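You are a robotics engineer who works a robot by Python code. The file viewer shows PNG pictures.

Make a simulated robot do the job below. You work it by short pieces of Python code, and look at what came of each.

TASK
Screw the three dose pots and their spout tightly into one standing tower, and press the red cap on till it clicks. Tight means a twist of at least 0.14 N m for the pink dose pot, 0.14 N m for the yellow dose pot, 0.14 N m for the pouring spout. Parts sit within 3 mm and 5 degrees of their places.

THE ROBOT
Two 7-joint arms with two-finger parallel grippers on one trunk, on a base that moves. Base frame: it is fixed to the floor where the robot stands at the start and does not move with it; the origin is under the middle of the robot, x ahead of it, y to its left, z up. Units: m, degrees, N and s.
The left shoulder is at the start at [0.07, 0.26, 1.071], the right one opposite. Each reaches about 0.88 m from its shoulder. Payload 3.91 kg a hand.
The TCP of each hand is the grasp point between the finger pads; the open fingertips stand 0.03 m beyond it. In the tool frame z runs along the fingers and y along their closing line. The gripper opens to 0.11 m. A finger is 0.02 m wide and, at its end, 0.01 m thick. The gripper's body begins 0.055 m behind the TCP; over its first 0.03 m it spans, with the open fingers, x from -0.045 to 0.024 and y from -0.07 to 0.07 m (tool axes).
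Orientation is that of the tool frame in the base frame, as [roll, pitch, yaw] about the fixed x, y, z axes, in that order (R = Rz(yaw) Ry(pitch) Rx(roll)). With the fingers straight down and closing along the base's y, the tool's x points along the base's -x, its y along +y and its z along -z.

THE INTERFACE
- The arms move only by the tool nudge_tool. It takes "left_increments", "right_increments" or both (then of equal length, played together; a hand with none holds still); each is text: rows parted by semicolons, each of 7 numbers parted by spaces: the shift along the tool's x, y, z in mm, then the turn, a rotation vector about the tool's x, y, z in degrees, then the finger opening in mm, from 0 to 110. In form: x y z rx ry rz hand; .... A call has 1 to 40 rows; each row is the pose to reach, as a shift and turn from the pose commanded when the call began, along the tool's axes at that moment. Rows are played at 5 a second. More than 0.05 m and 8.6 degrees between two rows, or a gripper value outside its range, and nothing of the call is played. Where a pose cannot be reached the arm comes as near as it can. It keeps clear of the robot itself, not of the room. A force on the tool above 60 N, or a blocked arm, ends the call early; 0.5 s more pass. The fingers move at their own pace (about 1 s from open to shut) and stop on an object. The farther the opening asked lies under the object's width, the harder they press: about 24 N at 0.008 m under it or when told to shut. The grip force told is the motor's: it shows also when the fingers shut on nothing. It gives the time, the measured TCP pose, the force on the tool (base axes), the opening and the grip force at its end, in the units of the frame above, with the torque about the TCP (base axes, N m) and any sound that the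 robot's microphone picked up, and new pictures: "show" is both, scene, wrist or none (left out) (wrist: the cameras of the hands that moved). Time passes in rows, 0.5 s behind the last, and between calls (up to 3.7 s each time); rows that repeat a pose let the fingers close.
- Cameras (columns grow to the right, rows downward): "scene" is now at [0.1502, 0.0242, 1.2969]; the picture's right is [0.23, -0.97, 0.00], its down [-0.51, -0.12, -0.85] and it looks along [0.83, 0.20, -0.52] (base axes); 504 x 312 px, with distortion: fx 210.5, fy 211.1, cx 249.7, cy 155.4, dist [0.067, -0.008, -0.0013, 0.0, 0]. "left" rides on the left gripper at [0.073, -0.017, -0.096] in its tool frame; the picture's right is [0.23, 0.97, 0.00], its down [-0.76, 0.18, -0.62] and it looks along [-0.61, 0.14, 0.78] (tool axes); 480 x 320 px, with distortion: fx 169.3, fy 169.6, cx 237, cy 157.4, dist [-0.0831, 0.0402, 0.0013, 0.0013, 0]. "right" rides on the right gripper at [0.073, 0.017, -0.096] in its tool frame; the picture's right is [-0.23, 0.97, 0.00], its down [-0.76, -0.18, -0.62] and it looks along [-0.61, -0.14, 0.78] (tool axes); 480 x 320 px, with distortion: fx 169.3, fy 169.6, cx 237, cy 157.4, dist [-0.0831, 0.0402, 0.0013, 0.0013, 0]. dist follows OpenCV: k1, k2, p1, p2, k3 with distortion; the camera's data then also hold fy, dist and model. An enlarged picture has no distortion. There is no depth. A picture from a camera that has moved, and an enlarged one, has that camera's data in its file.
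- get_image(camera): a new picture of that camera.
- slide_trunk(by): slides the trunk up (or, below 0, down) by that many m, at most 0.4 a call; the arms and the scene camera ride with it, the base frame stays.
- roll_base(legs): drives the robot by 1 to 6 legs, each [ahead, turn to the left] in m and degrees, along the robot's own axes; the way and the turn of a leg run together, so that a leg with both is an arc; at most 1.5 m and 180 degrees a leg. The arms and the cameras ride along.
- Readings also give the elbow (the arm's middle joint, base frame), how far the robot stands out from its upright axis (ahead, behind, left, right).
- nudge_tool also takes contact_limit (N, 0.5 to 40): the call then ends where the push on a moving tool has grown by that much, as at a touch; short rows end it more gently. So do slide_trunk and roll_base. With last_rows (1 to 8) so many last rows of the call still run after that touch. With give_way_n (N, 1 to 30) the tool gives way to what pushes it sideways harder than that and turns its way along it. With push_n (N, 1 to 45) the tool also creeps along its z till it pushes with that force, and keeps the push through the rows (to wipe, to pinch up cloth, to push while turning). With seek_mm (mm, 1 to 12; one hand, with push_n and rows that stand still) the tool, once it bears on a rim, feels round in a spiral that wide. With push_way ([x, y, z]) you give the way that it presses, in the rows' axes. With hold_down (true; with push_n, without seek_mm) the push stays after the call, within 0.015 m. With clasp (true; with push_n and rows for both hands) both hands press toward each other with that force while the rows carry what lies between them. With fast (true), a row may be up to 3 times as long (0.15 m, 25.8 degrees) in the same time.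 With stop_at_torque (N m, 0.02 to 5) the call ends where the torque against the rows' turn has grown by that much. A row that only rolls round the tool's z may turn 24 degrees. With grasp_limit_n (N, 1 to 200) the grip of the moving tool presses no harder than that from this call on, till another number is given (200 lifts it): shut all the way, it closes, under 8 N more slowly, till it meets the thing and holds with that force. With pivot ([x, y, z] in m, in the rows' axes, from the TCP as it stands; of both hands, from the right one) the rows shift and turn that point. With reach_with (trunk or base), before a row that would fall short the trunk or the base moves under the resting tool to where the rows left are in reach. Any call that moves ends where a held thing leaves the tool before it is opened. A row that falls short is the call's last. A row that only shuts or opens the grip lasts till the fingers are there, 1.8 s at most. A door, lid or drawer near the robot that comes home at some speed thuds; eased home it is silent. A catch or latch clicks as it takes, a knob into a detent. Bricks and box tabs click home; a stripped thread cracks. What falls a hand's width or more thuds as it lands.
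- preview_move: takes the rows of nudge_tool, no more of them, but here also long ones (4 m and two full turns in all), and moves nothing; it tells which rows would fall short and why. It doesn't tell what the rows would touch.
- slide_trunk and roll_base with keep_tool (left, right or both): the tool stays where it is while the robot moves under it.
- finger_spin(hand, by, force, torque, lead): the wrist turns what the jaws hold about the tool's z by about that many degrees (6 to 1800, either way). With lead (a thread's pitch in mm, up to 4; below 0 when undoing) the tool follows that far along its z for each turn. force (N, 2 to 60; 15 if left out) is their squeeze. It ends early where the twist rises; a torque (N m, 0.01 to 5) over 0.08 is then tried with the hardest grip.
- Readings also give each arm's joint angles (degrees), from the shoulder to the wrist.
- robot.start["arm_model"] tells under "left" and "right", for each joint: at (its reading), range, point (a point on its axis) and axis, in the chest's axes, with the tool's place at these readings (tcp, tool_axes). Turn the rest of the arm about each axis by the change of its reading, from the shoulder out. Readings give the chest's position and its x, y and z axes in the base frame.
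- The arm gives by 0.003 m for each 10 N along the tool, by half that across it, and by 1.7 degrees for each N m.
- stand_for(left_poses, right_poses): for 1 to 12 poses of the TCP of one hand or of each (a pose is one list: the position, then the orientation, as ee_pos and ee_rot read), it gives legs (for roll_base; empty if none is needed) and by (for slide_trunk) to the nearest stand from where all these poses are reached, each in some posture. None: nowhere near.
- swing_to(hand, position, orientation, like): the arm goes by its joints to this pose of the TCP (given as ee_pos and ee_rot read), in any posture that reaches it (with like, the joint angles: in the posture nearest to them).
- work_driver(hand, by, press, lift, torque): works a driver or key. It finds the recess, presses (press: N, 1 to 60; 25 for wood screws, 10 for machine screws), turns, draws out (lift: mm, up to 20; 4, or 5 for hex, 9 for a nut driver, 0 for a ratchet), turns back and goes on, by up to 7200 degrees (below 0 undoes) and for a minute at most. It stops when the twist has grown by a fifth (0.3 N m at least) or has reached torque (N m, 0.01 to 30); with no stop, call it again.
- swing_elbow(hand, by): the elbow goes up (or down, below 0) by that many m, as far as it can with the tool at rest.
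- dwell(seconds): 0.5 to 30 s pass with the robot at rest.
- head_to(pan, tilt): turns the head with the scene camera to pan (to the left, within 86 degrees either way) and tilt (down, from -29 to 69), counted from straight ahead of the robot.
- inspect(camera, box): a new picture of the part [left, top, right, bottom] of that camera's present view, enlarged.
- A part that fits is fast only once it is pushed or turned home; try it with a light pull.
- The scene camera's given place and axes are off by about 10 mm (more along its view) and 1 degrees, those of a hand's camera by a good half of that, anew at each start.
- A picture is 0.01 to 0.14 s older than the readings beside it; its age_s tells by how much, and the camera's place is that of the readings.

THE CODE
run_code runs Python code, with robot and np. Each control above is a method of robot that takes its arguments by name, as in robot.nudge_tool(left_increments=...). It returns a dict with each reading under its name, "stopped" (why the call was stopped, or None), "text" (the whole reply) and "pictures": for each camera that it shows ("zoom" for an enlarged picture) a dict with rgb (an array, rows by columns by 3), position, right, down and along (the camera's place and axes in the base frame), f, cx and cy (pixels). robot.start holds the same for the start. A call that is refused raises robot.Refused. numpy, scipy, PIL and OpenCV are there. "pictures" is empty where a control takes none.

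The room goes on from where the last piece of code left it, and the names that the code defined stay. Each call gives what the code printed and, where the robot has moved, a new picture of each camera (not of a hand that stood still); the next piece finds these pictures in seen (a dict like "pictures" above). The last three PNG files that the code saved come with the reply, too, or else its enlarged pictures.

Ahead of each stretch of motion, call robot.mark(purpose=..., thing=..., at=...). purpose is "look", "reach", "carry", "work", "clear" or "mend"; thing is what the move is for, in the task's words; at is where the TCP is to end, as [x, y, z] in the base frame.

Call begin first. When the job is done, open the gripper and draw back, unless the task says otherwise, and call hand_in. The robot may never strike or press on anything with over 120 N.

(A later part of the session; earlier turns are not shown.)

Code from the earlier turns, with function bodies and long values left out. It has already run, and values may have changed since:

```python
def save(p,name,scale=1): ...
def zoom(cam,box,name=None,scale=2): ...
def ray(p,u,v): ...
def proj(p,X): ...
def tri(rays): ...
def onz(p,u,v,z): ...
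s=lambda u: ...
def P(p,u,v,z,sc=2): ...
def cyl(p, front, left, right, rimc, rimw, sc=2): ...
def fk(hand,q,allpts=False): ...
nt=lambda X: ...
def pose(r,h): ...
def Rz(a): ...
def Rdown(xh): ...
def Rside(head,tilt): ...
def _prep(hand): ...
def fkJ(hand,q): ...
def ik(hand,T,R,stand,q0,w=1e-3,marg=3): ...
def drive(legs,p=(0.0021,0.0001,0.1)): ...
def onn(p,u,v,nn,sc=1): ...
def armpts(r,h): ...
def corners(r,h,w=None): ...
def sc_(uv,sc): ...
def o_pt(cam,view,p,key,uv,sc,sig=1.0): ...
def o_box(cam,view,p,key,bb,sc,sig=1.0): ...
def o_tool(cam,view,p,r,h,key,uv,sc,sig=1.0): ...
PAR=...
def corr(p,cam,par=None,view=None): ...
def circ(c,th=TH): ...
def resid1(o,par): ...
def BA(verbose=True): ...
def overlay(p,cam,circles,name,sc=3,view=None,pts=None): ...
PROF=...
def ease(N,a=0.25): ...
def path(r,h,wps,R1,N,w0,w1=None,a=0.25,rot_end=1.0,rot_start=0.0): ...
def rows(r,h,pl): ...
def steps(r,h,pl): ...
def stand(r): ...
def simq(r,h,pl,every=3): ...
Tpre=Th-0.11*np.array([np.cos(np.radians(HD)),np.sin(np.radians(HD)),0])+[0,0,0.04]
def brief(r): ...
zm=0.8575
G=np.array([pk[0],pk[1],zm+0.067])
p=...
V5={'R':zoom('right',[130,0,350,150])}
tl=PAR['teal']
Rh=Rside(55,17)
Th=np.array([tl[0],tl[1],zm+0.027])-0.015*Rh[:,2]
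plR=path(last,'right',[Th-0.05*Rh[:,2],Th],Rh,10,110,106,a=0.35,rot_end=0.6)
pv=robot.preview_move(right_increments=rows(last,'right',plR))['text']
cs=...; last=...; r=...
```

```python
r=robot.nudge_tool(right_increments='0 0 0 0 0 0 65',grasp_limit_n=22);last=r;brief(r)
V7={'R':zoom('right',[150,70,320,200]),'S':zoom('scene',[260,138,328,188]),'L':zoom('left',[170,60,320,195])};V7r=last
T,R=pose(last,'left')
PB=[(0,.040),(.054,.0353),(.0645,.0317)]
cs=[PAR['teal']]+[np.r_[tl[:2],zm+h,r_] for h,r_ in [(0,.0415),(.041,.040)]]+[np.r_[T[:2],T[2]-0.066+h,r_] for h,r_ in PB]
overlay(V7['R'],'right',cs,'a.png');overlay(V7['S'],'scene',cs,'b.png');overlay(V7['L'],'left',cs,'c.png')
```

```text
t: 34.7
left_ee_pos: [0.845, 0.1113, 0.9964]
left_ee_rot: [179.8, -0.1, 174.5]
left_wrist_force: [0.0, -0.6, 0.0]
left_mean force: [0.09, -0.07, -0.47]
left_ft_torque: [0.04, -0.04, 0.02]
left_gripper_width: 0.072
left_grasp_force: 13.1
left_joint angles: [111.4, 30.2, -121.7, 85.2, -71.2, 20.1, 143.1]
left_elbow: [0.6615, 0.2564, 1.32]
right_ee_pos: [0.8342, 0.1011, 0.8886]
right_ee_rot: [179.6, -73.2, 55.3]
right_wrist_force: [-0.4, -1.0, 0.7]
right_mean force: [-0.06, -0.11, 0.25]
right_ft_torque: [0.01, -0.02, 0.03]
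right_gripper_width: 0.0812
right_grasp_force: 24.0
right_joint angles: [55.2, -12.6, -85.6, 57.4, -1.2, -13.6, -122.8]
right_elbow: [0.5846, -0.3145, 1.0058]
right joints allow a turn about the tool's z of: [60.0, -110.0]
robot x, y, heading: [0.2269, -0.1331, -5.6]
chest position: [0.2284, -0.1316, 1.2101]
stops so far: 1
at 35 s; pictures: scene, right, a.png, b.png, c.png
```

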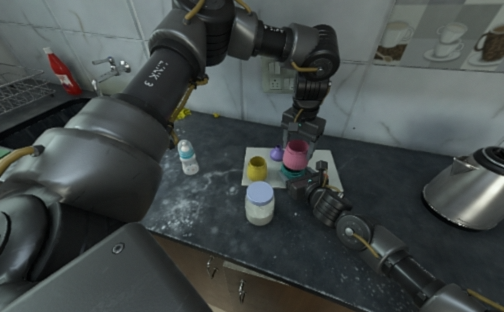

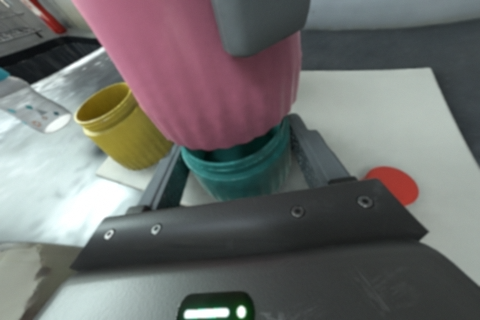

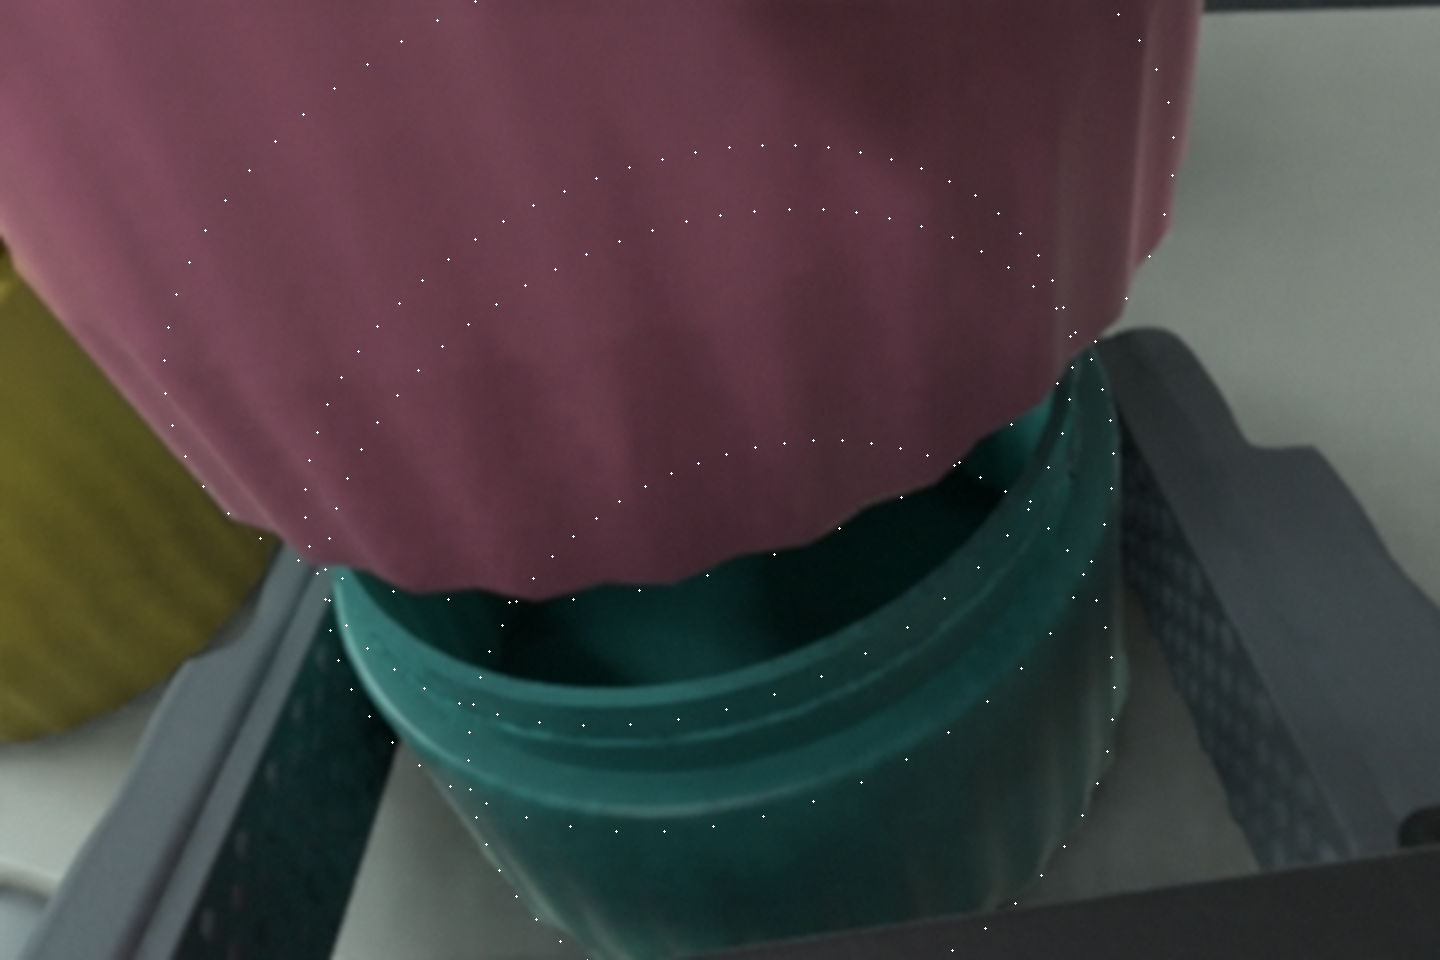

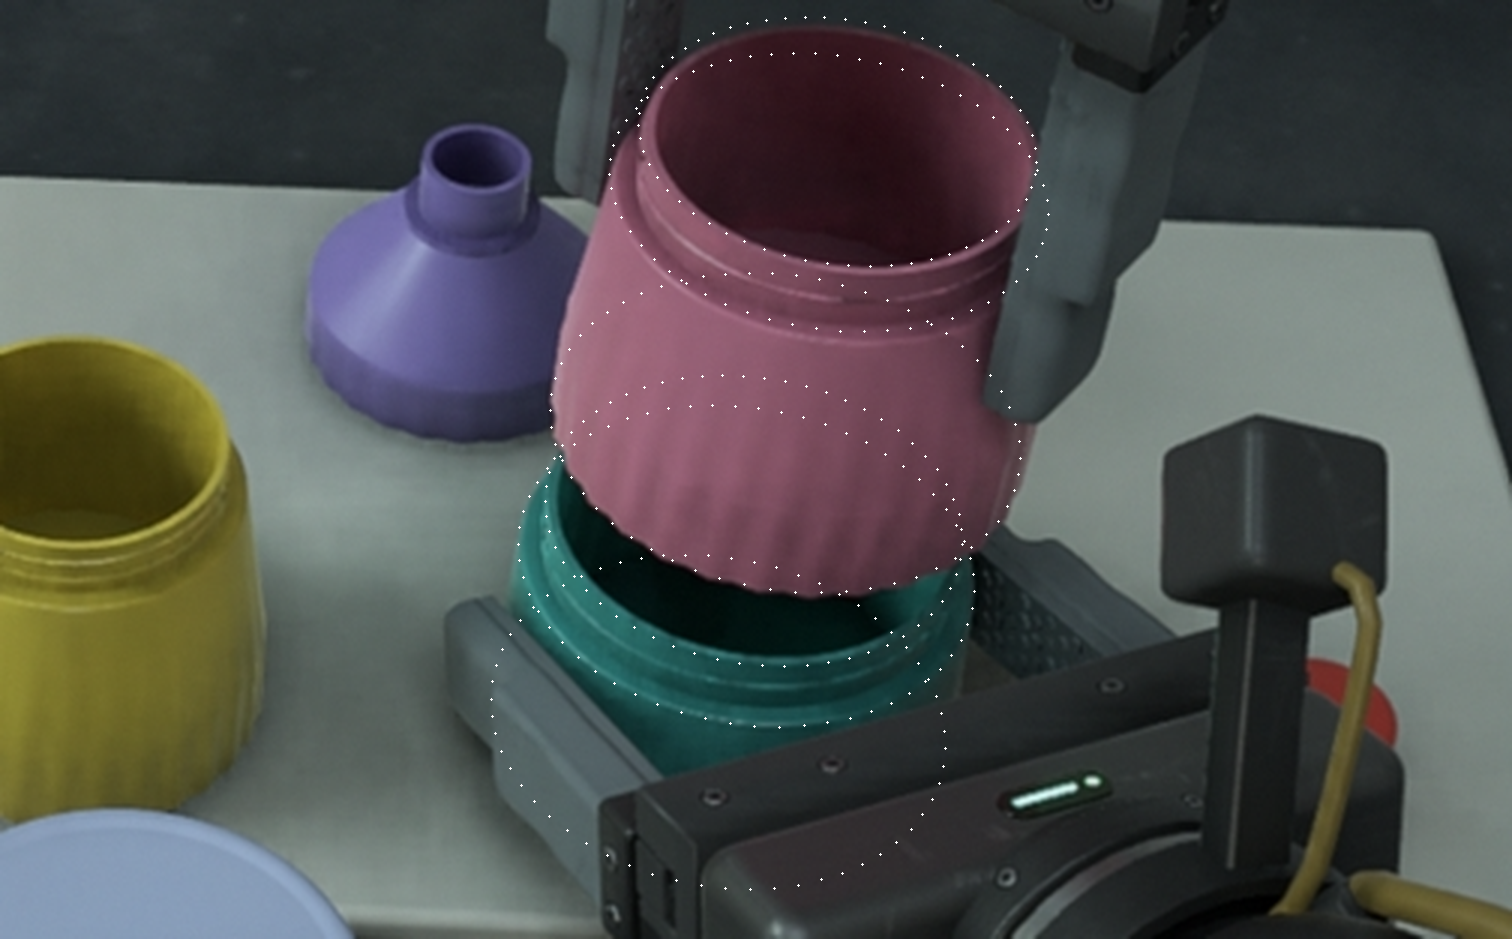

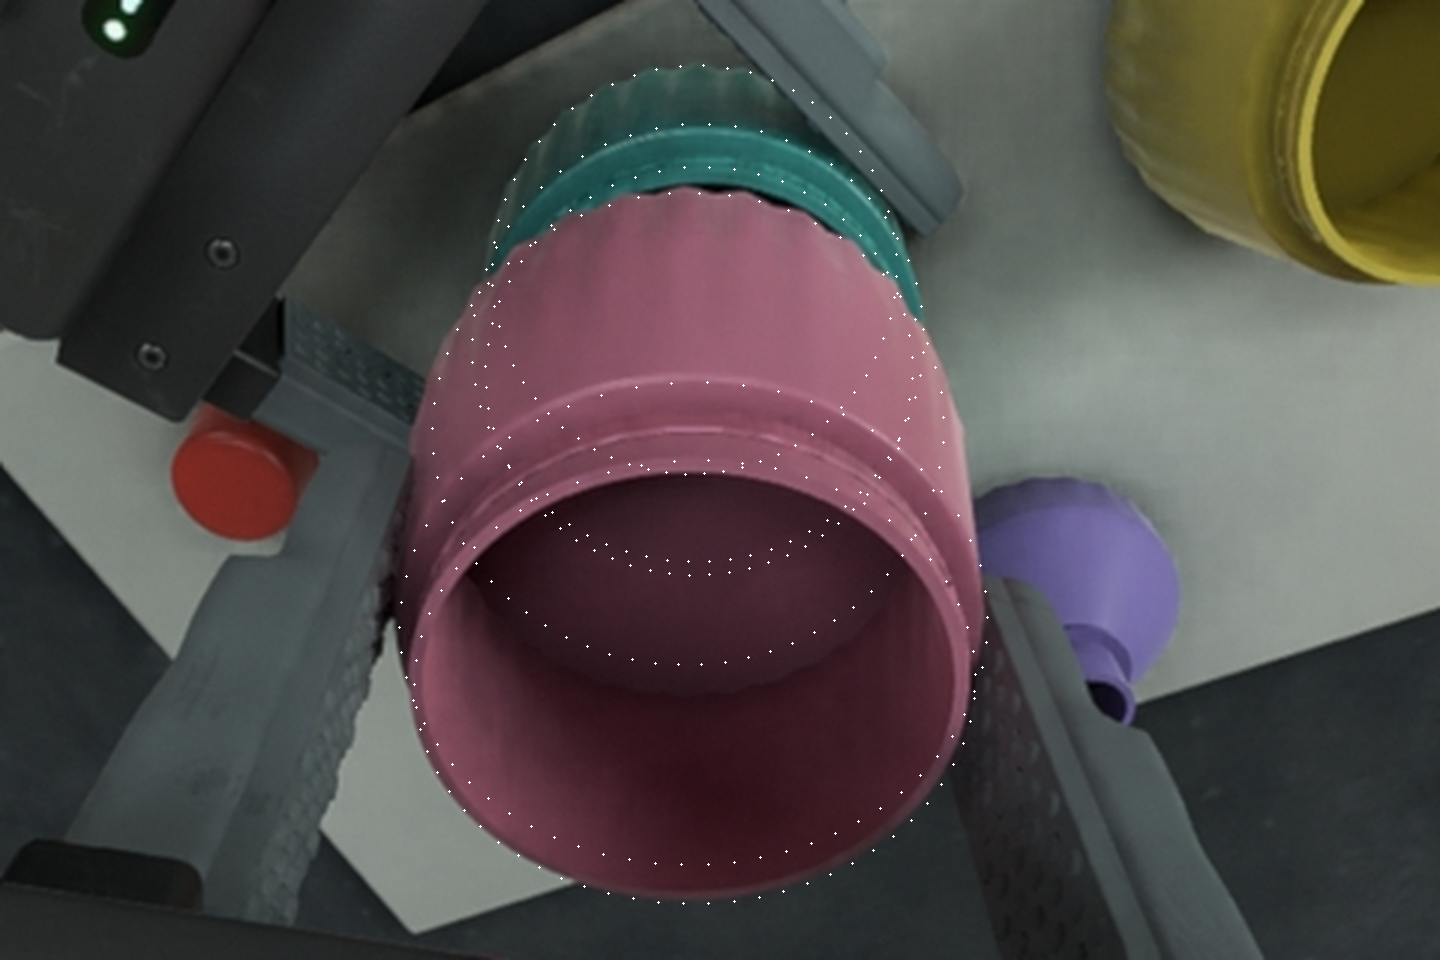

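```python
AX=np.array([0.8430,0.1137])
robot.mark(purpose="carry",thing="pink dose pot",at=[*AX.tolist(),0.968])
plL=path(last,'left',[np.r_[AX,0.985],np.r_[AX,0.9635]],Rdown(175),12,55,55,a=0.2,rot_end=0.4)
r=robot.nudge_tool(left_increments=rows(last,'left',plL),contact_limit=4);last=r;brief(r)
zoom('right',[130,40,340,200],'a.png',2);zoom('scene',[260,138,328,188],'b.png',2);
```

```text
t: 37.4
left_ee_pos: [0.8426, 0.1143, 0.9702]
left_ee_rot: [-179.9, -0.3, 175.0]
left_wrist_force: [-0.2, -0.2, 0.1]
left_ft_torque: [-0.07, 0.04, 0.02]
left_gripper_width: 0.072
left_grasp_force: 12.6
left_joint angles: [108.5, 31.0, -121.4, 85.4, -69.7, 17.6, 143.7]
left_elbow: [0.6627, 0.26, 1.3025]
right_ee_pos: [0.8341, 0.1012, 0.8888]
right_ee_rot: [179.7, -73.2, 55.1]
right_wrist_force: [0.1, -0.1, 1.2]
right_ft_torque: [0.04, 0.02, -0.01]
right_gripper_width: 0.0812
right_grasp_force: 24.1
right_joint angles: [55.2, -12.7, -85.5, 57.4, -1.3, -13.6, -122.8]
right_elbow: [0.5846, -0.3145, 1.0058]
left joints allow a turn about the tool's z of: [320.0, -30.0]
robot x, y, heading: [0.2269, -0.1331, -5.6]
chest position: [0.2282, -0.1315, 1.21]
stops so far: 1
stopped in row 11 (left hand): the force on the tool changed by as much as was asked; the commanded pose now lies on the row's line, as far along as the tool got
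at 37 s; pictures: scene, left, a.png, b.png
```

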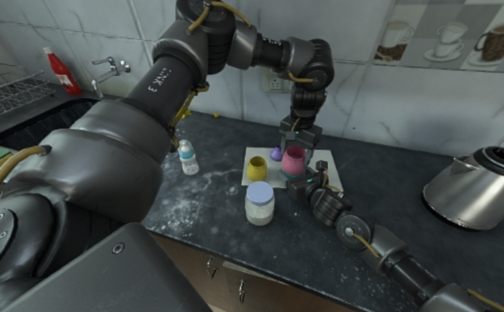

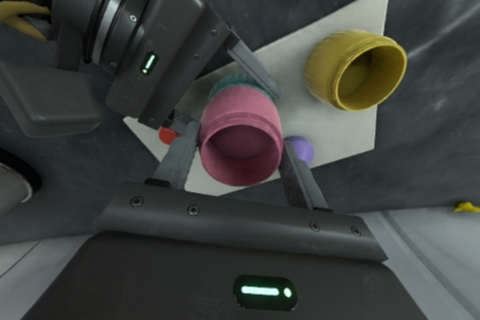

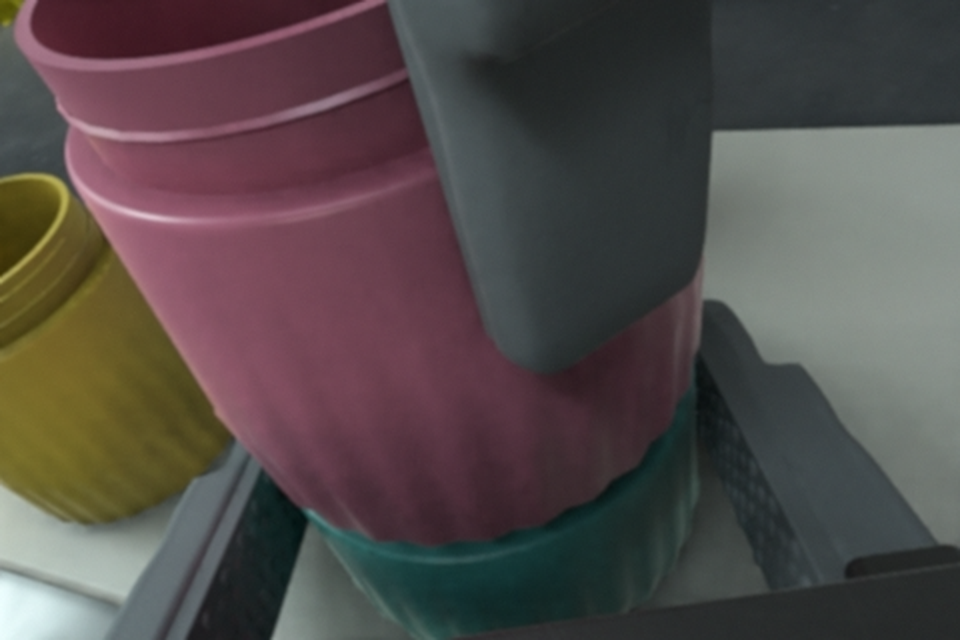

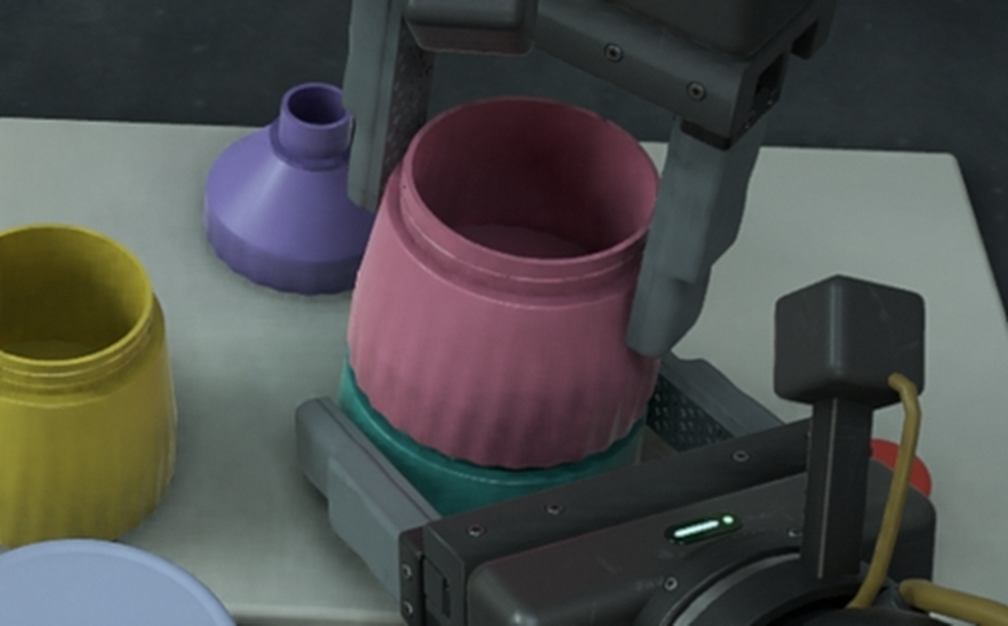

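```python
def turnrows(total,step,w):
    N=int(np.ceil(abs(total)/step/0.85));return '; '.join(f'0 0 0 0 0 {total*u:.2f} {w}' for u in ease(N,0.15))
tr=turnrows(230,21,55);pv=robot.preview_move(left_increments=tr)['text'];print(pv)
if 'every row' in pv:
    robot.mark(purpose="work",thing="pink dose pot",at=[*AX.tolist(),0.966])
    r=robot.nudge_tool(left_increments=tr,push_n=3,stop_at_torque=0.16);last=r;brief(r)
    zoom('right',[130,40,340,200],'a.png',2);zoom('scene',[260,130,328,188],'b.png',2)
```

```text
every row is in reach
t: 40.5
left_ee_pos: [0.8422, 0.1142, 0.9665]
left_ee_rot: [-179.9, 0.2, -55.1]
left_wrist_force: [-0.4, 0.1, 3.1]
left_ft_torque: [0.09, -0.15, 0.01]
left_gripper_width: 0.072
left_grasp_force: 12.4
left_joint angles: [119.1, 22.6, -147.8, 89.8, -44.5, 26.9, -75.3]
left_elbow: [0.6575, 0.222, 1.3605]
right_ee_pos: [0.834, 0.1009, 0.8887]
right_ee_rot: [179.7, -73.2, 55.1]
right_wrist_force: [0.2, -0.1, 1.0]
right_ft_torque: [0.01, 0.03, 0.01]
right_gripper_width: 0.0812
right_grasp_force: 24.1
right_joint angles: [55.2, -12.7, -85.5, 57.4, -1.4, -13.6, -122.7]
right_elbow: [0.5846, -0.3145, 1.0058]
left joints allow a turn about the tool's z of: [90.0, -260.0]
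robot x, y, heading: [0.2269, -0.1331, -5.6]
chest position: [0.228, -0.1317, 1.2101]
stops so far: 1
at 40 s; pictures: scene, left, a.png, b.png
```

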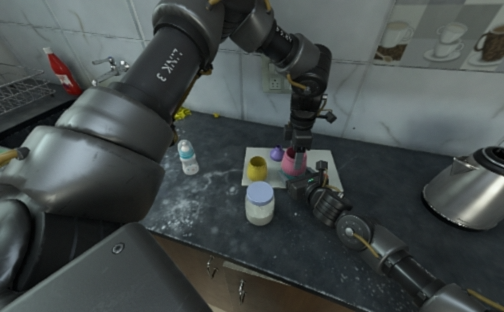

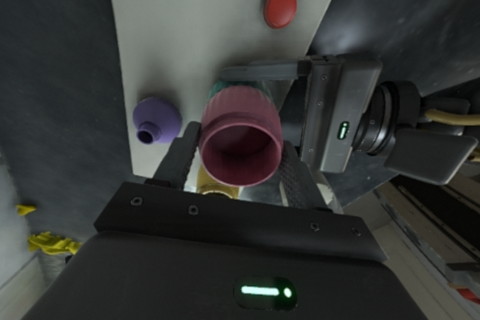

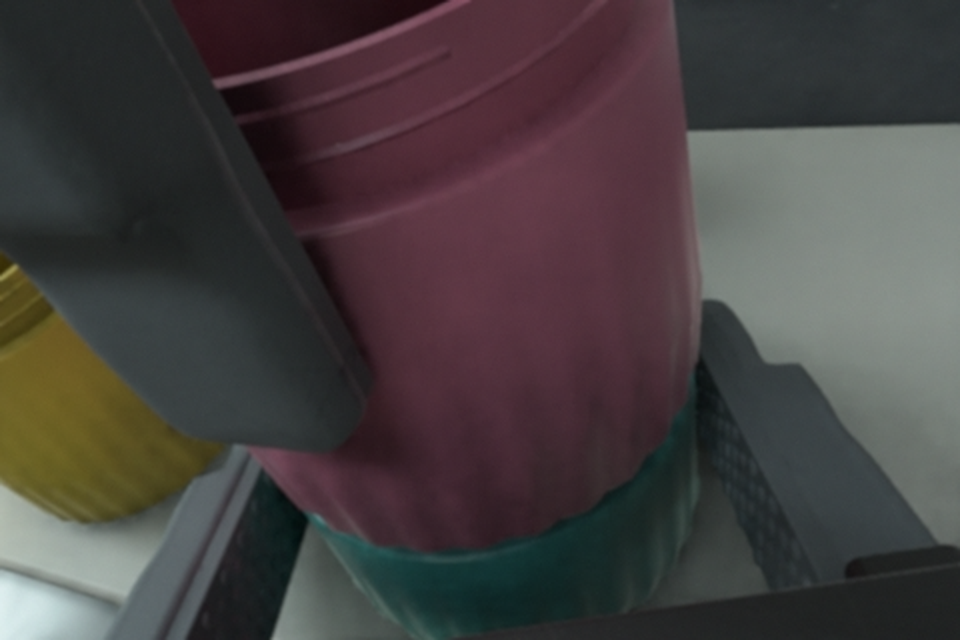

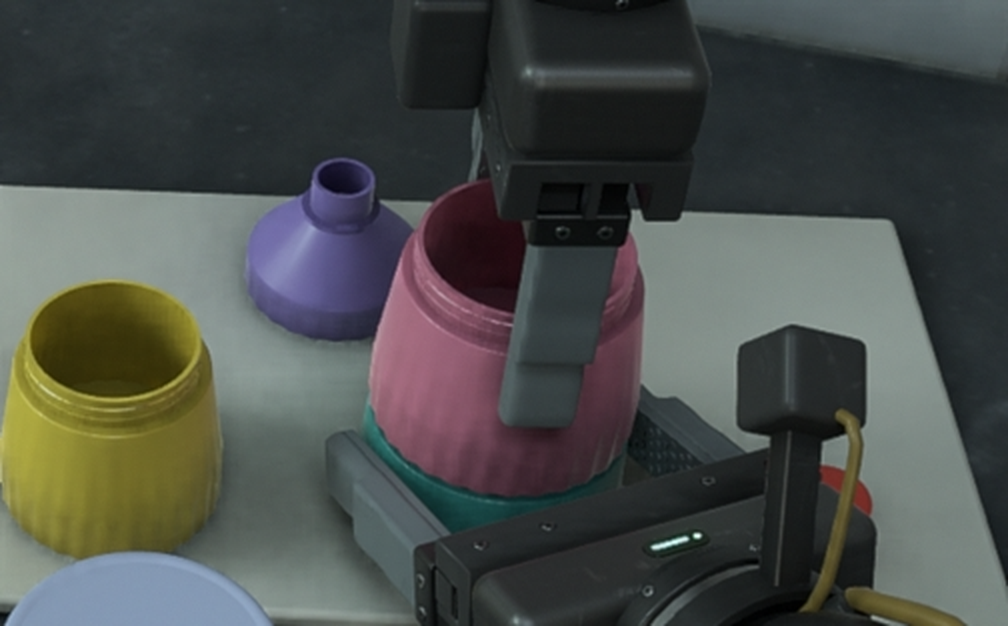

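```python
tr=turnrows(86,9,55);pv=robot.preview_move(left_increments=tr)['text'];print(pv)
if 'every row' in pv:
    r=robot.nudge_tool(left_increments=tr,push_n=3,stop_at_torque=0.18);last=r;brief(r)
    zoom('right',[130,40,340,200],'a.png',2);zoom('scene',[260,130,328,188],'b.png',2)
```

```text
every row is in reach
t: 43.2
left_ee_pos: [0.8425, 0.1141, 0.9662]
left_ee_rot: [-179.8, 0.0, -140.9]
left_wrist_force: [-0.3, 1.1, 3.2]
left_ft_torque: [0.01, 0.0, 0.02]
left_gripper_width: 0.072
left_grasp_force: 13.1
left_joint angles: [119.1, 22.9, -147.8, 90.1, -44.1, 26.5, -160.9]
left_elbow: [0.6558, 0.2184, 1.3589]
right_ee_pos: [0.834, 0.101, 0.8886]
right_ee_rot: [179.6, -73.2, 55.2]
right_wrist_force: [0.0, -0.5, 0.0]
right_ft_torque: [0.02, 0.03, -0.04]
right_gripper_width: 0.0812
right_grasp_force: 23.7
right_joint angles: [55.2, -12.7, -85.6, 57.4, -1.2, -13.6, -122.8]
right_elbow: [0.5846, -0.3145, 1.0058]
left joints allow a turn about the tool's z of: [10.0, -350.0]
robot x, y, heading: [0.2269, -0.1331, -5.6]
chest position: [0.2281, -0.1317, 1.2101]
stops so far: 1
at 43 s; pictures: scene, left, a.png, b.png
```

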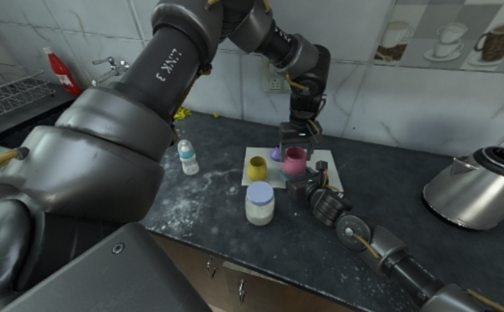

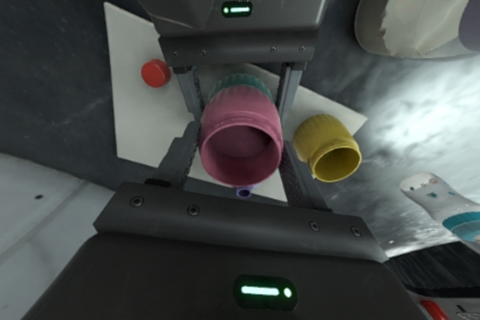

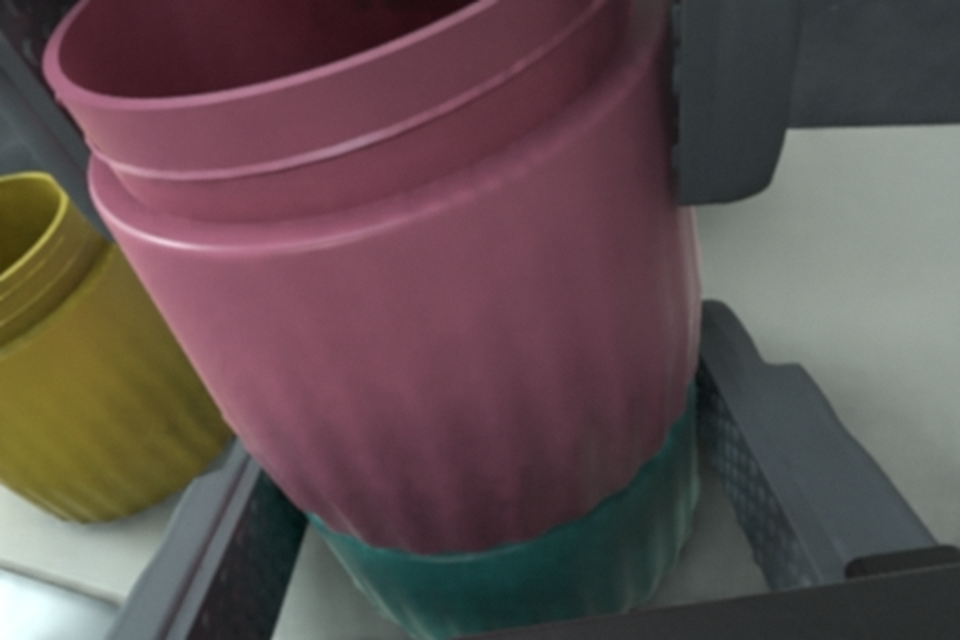

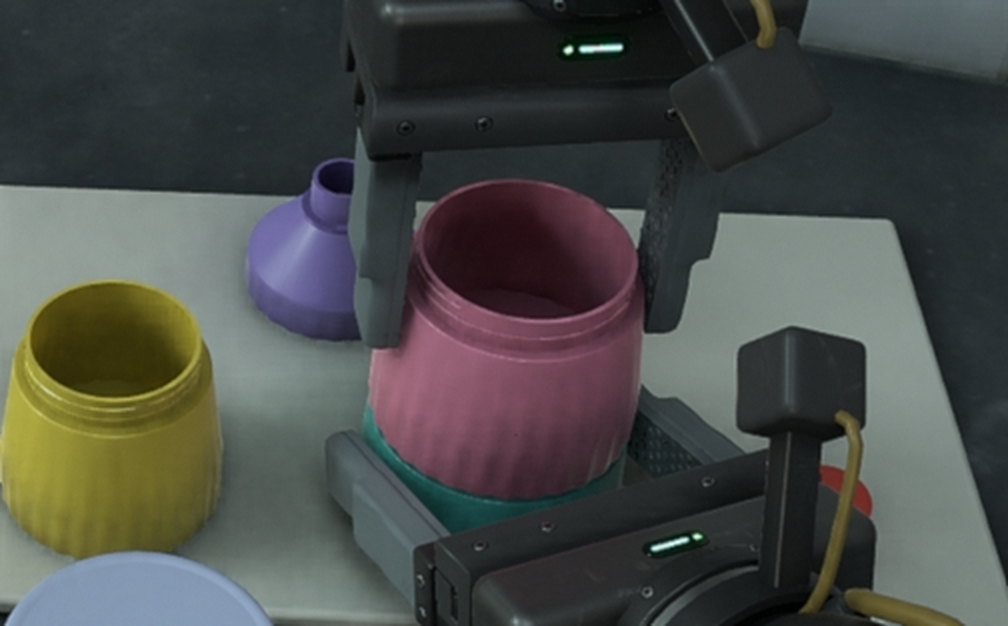

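```python
def regrip(back,wopen,wshut,force):
    N=int(np.ceil(back/23/0.85))
    rw=[f'0 0 0 0 0 0 {wopen}']+[f'0 0 0 0 0 {-back*u:.2f} {wopen}' for u in ease(N,0.15)]+[f'0 0 0 0 0 {-back} {wshut}']
    return robot.nudge_tool(left_increments='; '.join(rw),grasp_limit_n=force)
r=regrip(180,84,55,14);last=r;print(r['stopped'],r['left_ee_pos'],r['left_ee_rot'],r['left_gripper_width'],r['left_grasp_force'],r['left_wrist_force'],r['left_ft_torque'])
if not r['stopped']:
    r=robot.nudge_tool(left_increments=turnrows(180,9,55),push_n=3,stop_at_torque=0.19);last=r;brief(r)
    zoom('right',[130,40,340,200],'a.png',2);zoom('scene',[260,130,328,188],'b.png',2)
```

```text
None [0.8428, 0.1136, 0.9664] [179.9, 0.0, 39.1] 0.0723 13.0 [-0.2, 0.4, 0.3] [0.03, 0.02, 0.0]
t: 51.1
left_ee_pos: [0.8412, 0.1148, 0.965]
left_ee_rot: [-179.9, 0.2, -88.1]
left_wrist_force: [-0.9, 1.1, 1.2]
left_ft_torque: [0.04, 0.04, -0.23]
left_gripper_width: 0.0723
left_grasp_force: 13.1
left_joint angles: [113.6, 27.6, -134.3, 87.8, -58.1, 21.9, -114.4]
left_elbow: [0.6623, 0.2401, 1.3328]
right_ee_pos: [0.8338, 0.1006, 0.8888]
right_ee_rot: [180.0, -73.2, 55.1]
right_wrist_force: [-0.5, -1.7, 0.3]
right_ft_torque: [0.0, 0.04, 0.23]
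right_gripper_width: 0.0812
right_grasp_force: 24.2
right_joint angles: [55.2, -12.6, -85.6, 57.4, -1.3, -13.4, -122.8]
right_elbow: [0.5823, -0.3147, 1.0064]
left joints allow a turn about the tool's z of: [60.0, -290.0]
robot x, y, heading: [0.2269, -0.1331, -5.6]
chest position: [0.2293, -0.1317, 1.2119]
stops so far: 1
stopped in row 18 (left hand): the torque grew by the amount asked; the commanded pose is now the measured one
at 51 s; pictures: scene, left, a.png, b.png
```

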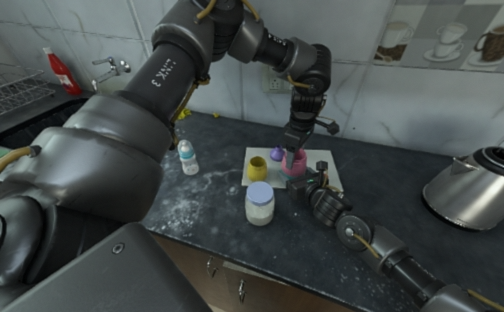

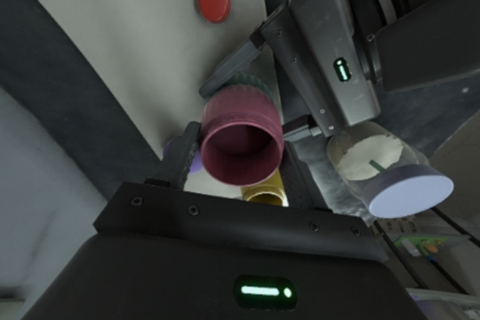

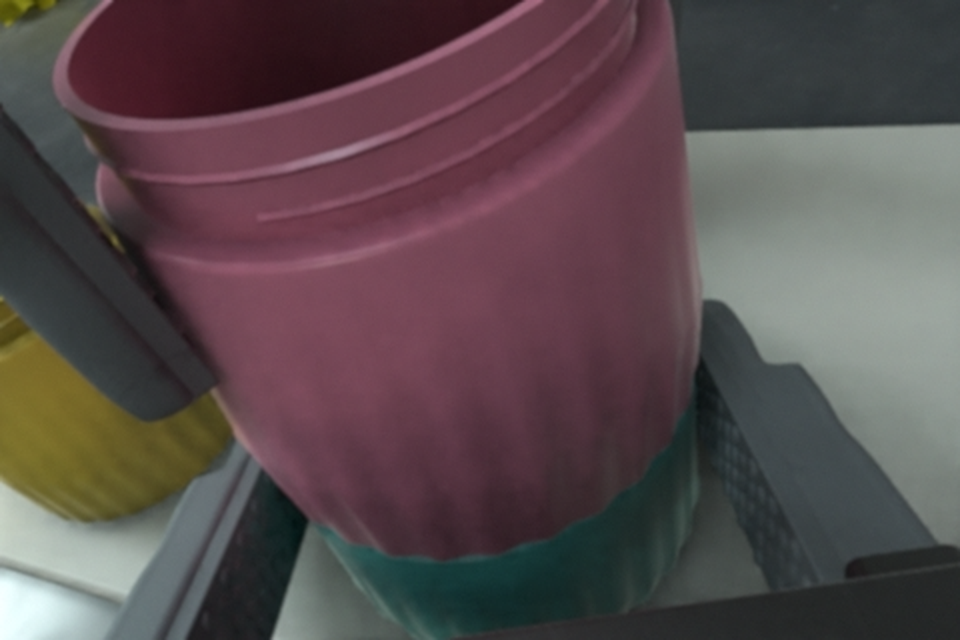

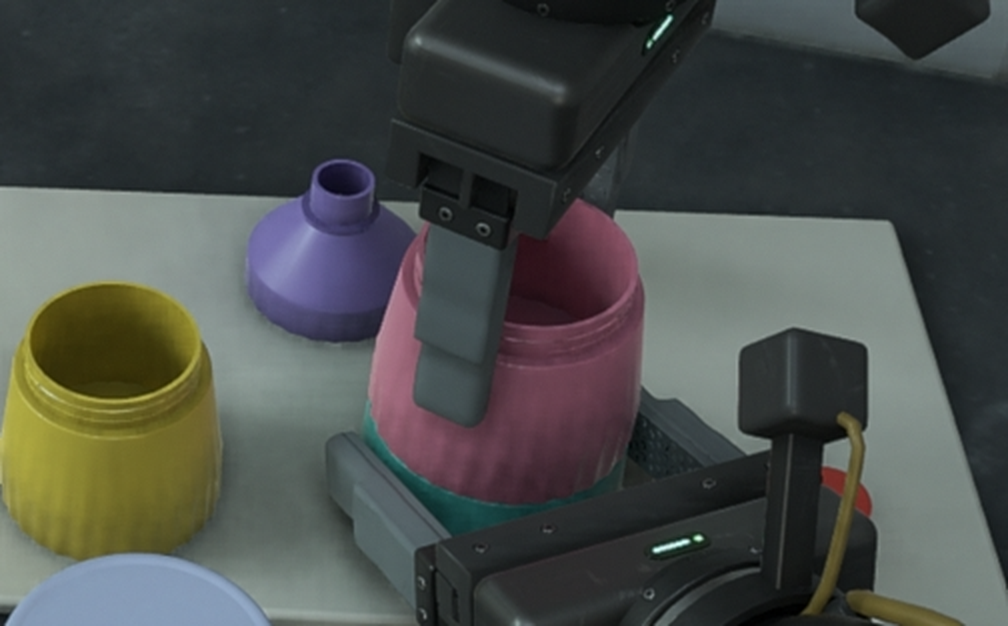

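```python
def downpath(r,wps,dyaw,N,w0,w1,a=0.25,rs=0.0,re=1.0):
    # fingers-down path with a long roll; dyaw about the base's z; returns rows text and poses
    T0,R0=pose(r,'left');y0=r['left_ee_rot'][2]
    pl=path(r,'left',wps,None,N,w0,w1,a);u=ease(N,a);out=[];P_=[]
    for (T,_,w),x in zip(pl,u):
        ang=dyaw*np.clip((x-rs)/(re-rs),0,1);R=Rdown(y0+ang);P_.append((T,R,w))
        d=Rdown(y0).T@(T-T0)*1000
        out.append(' '.join(f'{v:.2f}' for v in np.r_[d,0,0,-ang,w]))
    return out,P_
ye=PAR['yel'];Gy=np.array([ye[0],ye[1],0.985]);T0=pose(last,'left')[0]
rw,pl=downpath(last,[T0+[0,0,0.035],T0+[-0.02,0.032,0.056],Gy+[0.008,-0.012,0.022],Gy],263.1,16,92,90)
txt='; '.join(['0 0 0 0 0 0 92']+rw)
pv=robot.preview_move(left_increments=txt)['text'];print(pv)
def go(txt,**k):
    try: return robot.nudge_tool(left_increments=txt,**k)
    except robot.Refused as e:
        print('refused',e);return None
if 'every row' in pv:
    robot.mark(purpose="reach",thing="yellow dose pot",at=Gy.tolist())
    r=go(txt)
    if r:
        last=r;brief(r)
        cs=[PAR[k] for k in ('yel','spout','cap')]+[np.r_[PAR[k][:2],zm+h,r_] for k in ('yel','spout','cap') for h,r_ in PROF[k]]+[np.r_[AX,0.963,.0317]]
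        V8={'L':zoom('left',[90,40,330,200])};V8r=last;overlay(V8['L'],'left',cs,'a.png')
```

```text
every row is in reach
refused row 4 steps farther than a row can; nothing moved
at 51 s; pictures: scene
```

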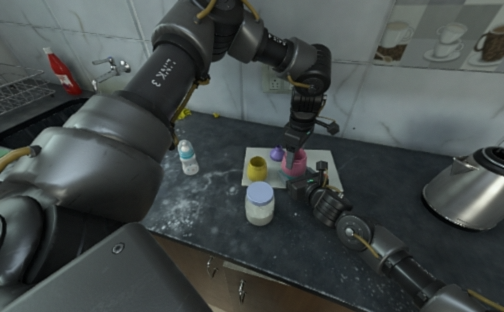

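```python
r=go(txt,fast=True)
if r:
    last=r;brief(r)
    cs=[PAR[k] for k in ('yel','spout','cap')]+[np.r_[PAR[k][:2],zm+h,r_] for k in ('yel','spout','cap') for h,r_ in PROF[k]]+[np.r_[AX,0.963,.0317]]
    V8={'L':zoom('left',[60,40,330,200]),'S':zoom('scene',[240,130,328,188])};V8r=last;overlay(V8['L'],'left',cs,'a.png');overlay(V8['S'],'scene',cs,'b.png')
```

```text
t: 55.2
left_ee_pos: [0.7803, 0.2117, 0.9845]
left_ee_rot: [179.7, -0.1, 175.7]
left_wrist_force: [-0.4, 0.6, 0.2]
left_ft_torque: [-0.03, 0.01, 0.05]
left_gripper_width: 0.0893
left_grasp_force: 0.0
left_joint angles: [113.5, 48.3, -121.1, 100.6, -74.6, 12.5, 141.0]
left_elbow: [0.6025, 0.3586, 1.3067]
right_ee_pos: [0.8343, 0.1008, 0.8886]
right_ee_rot: [179.6, -73.4, 55.0]
right_wrist_force: [0.6, 0.0, -0.2]
right_ft_torque: [-0.01, -0.01, 0.02]
right_gripper_width: 0.0812
right_grasp_force: 24.2
right_joint angles: [55.0, -12.7, -85.6, 57.3, -0.8, -13.7, -122.9]
right_elbow: [0.5796, -0.3133, 1.0063]
left joints allow a turn about the tool's z of: [310.0, -30.0]
robot x, y, heading: [0.2269, -0.1331, -5.6]
chest position: [0.2292, -0.1316, 1.2121]
stops so far: 1
at 55 s; pictures: scene, left, a.png, b.png
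```

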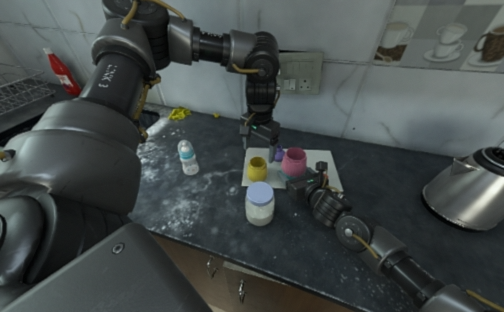

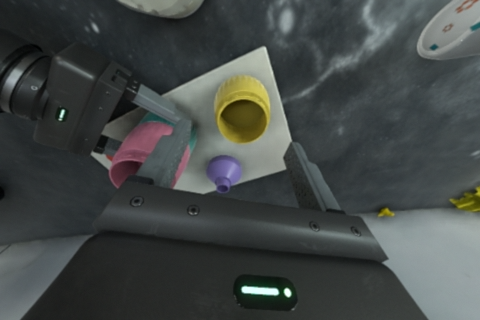

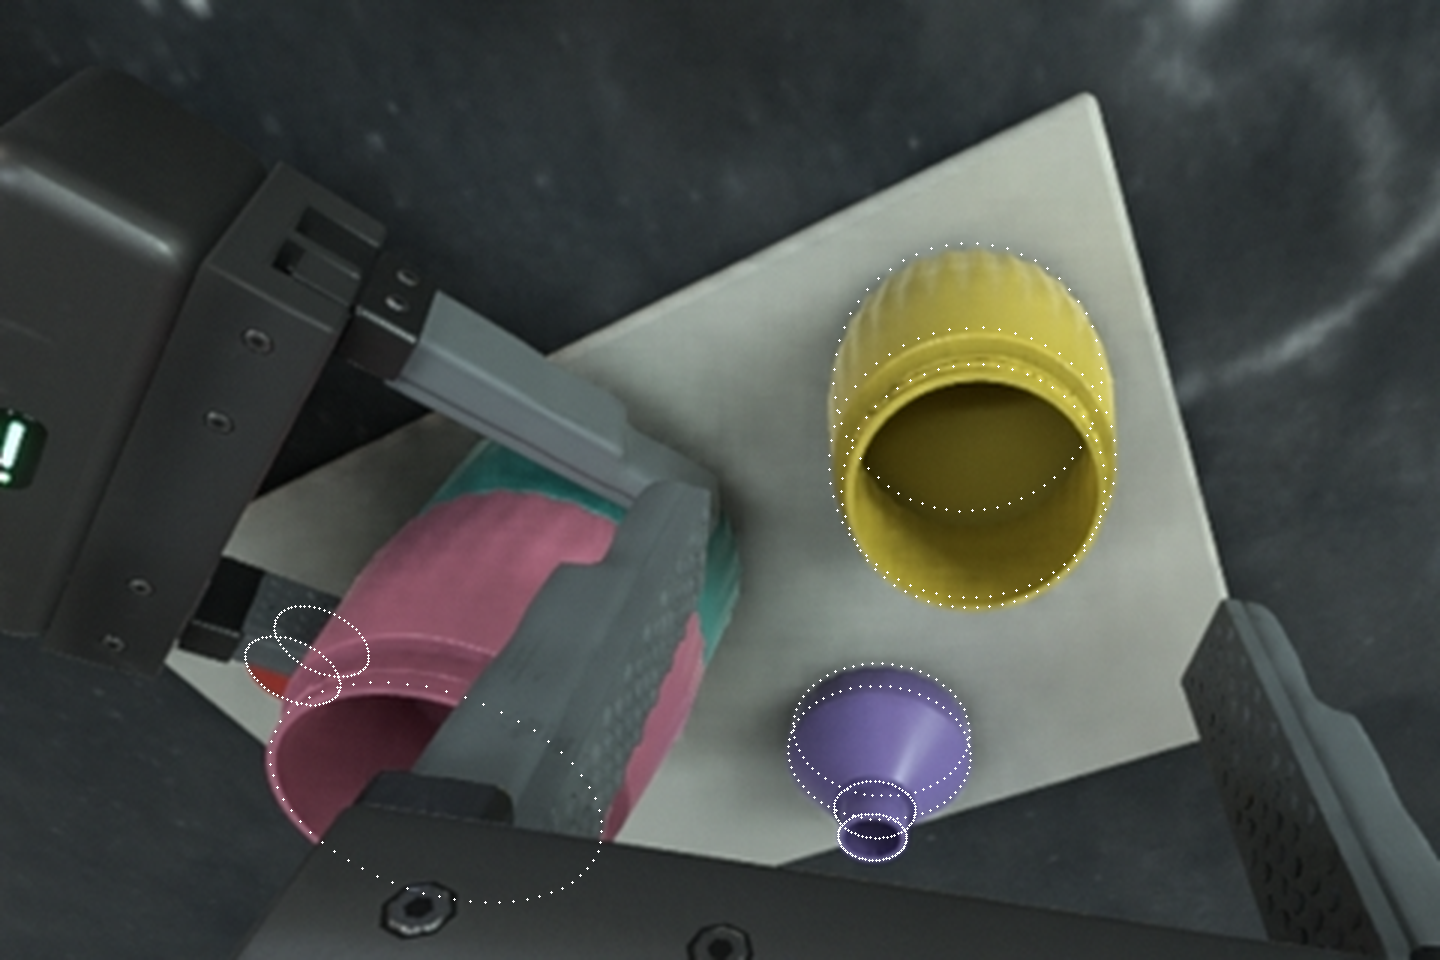

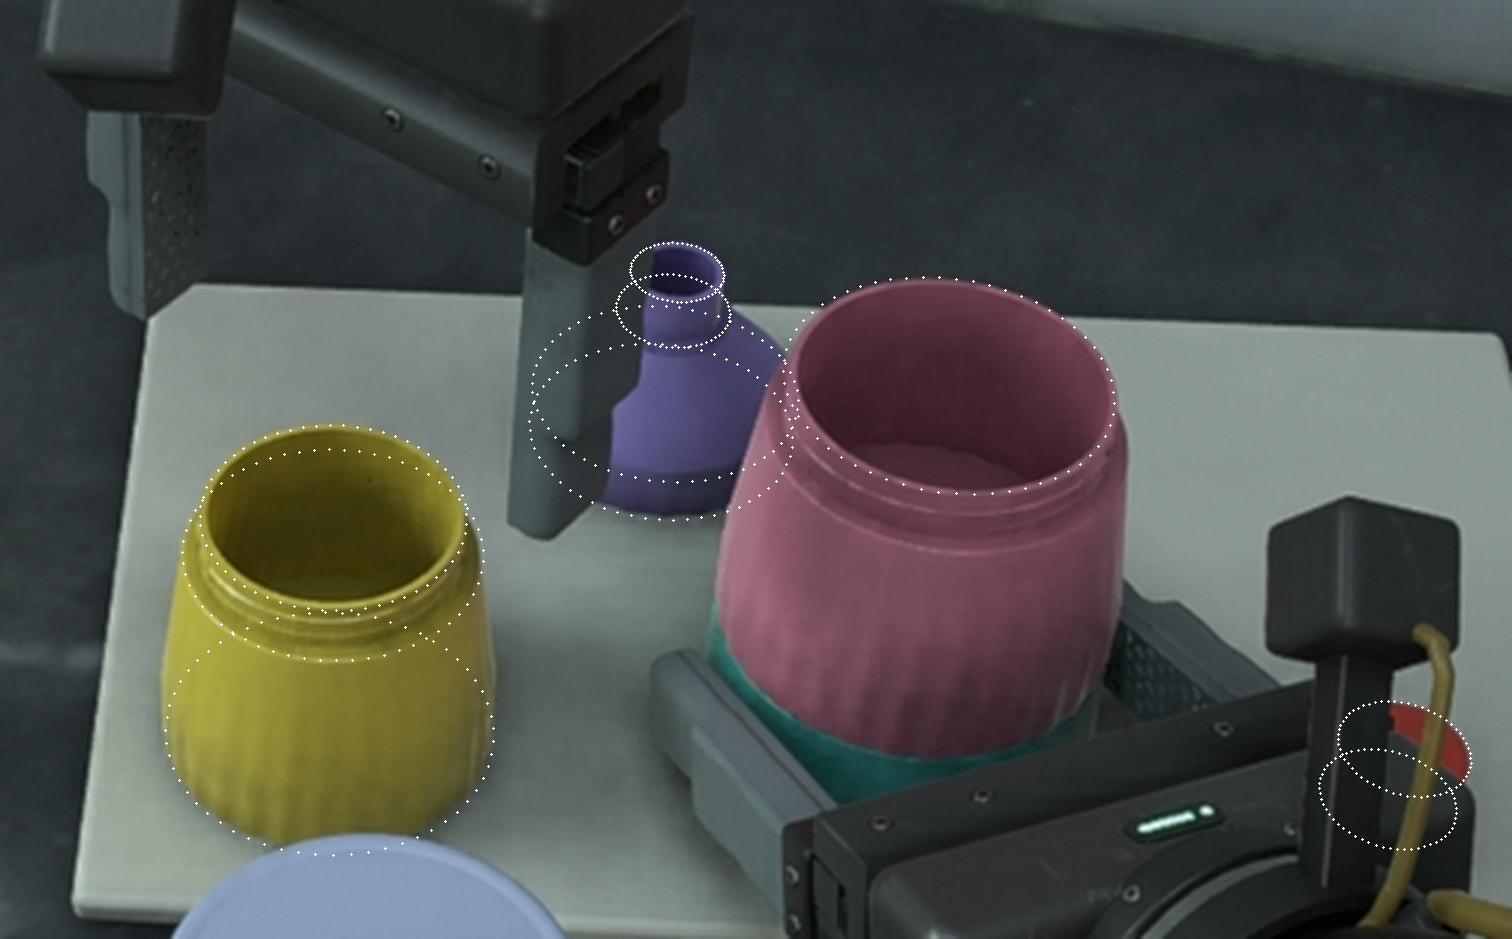

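```python
G=np.array([ye[0]+0.0004,ye[1],zm+0.060])
robot.mark(purpose="reach",thing="yellow dose pot",at=G.tolist())
plL=path(last,'left',[G+[0,0,0.035],G],Rdown(175),8,90,84,a=0.35)
r=go(rows(last,'left',plL));last=r;print(r['stopped'],r['left_ee_pos'],r['left_ee_rot'],r['left_wrist_force'])
p=zoom('left',[150,70,340,215]);overlay(p,'left',cs,'a.png')
```

```text
None [0.7769, 0.213, 0.9183] [-179.9, 0.1, 174.7] [0.1, -0.3, 0.4]
at 57 s; pictures: scene, left, a.png
```

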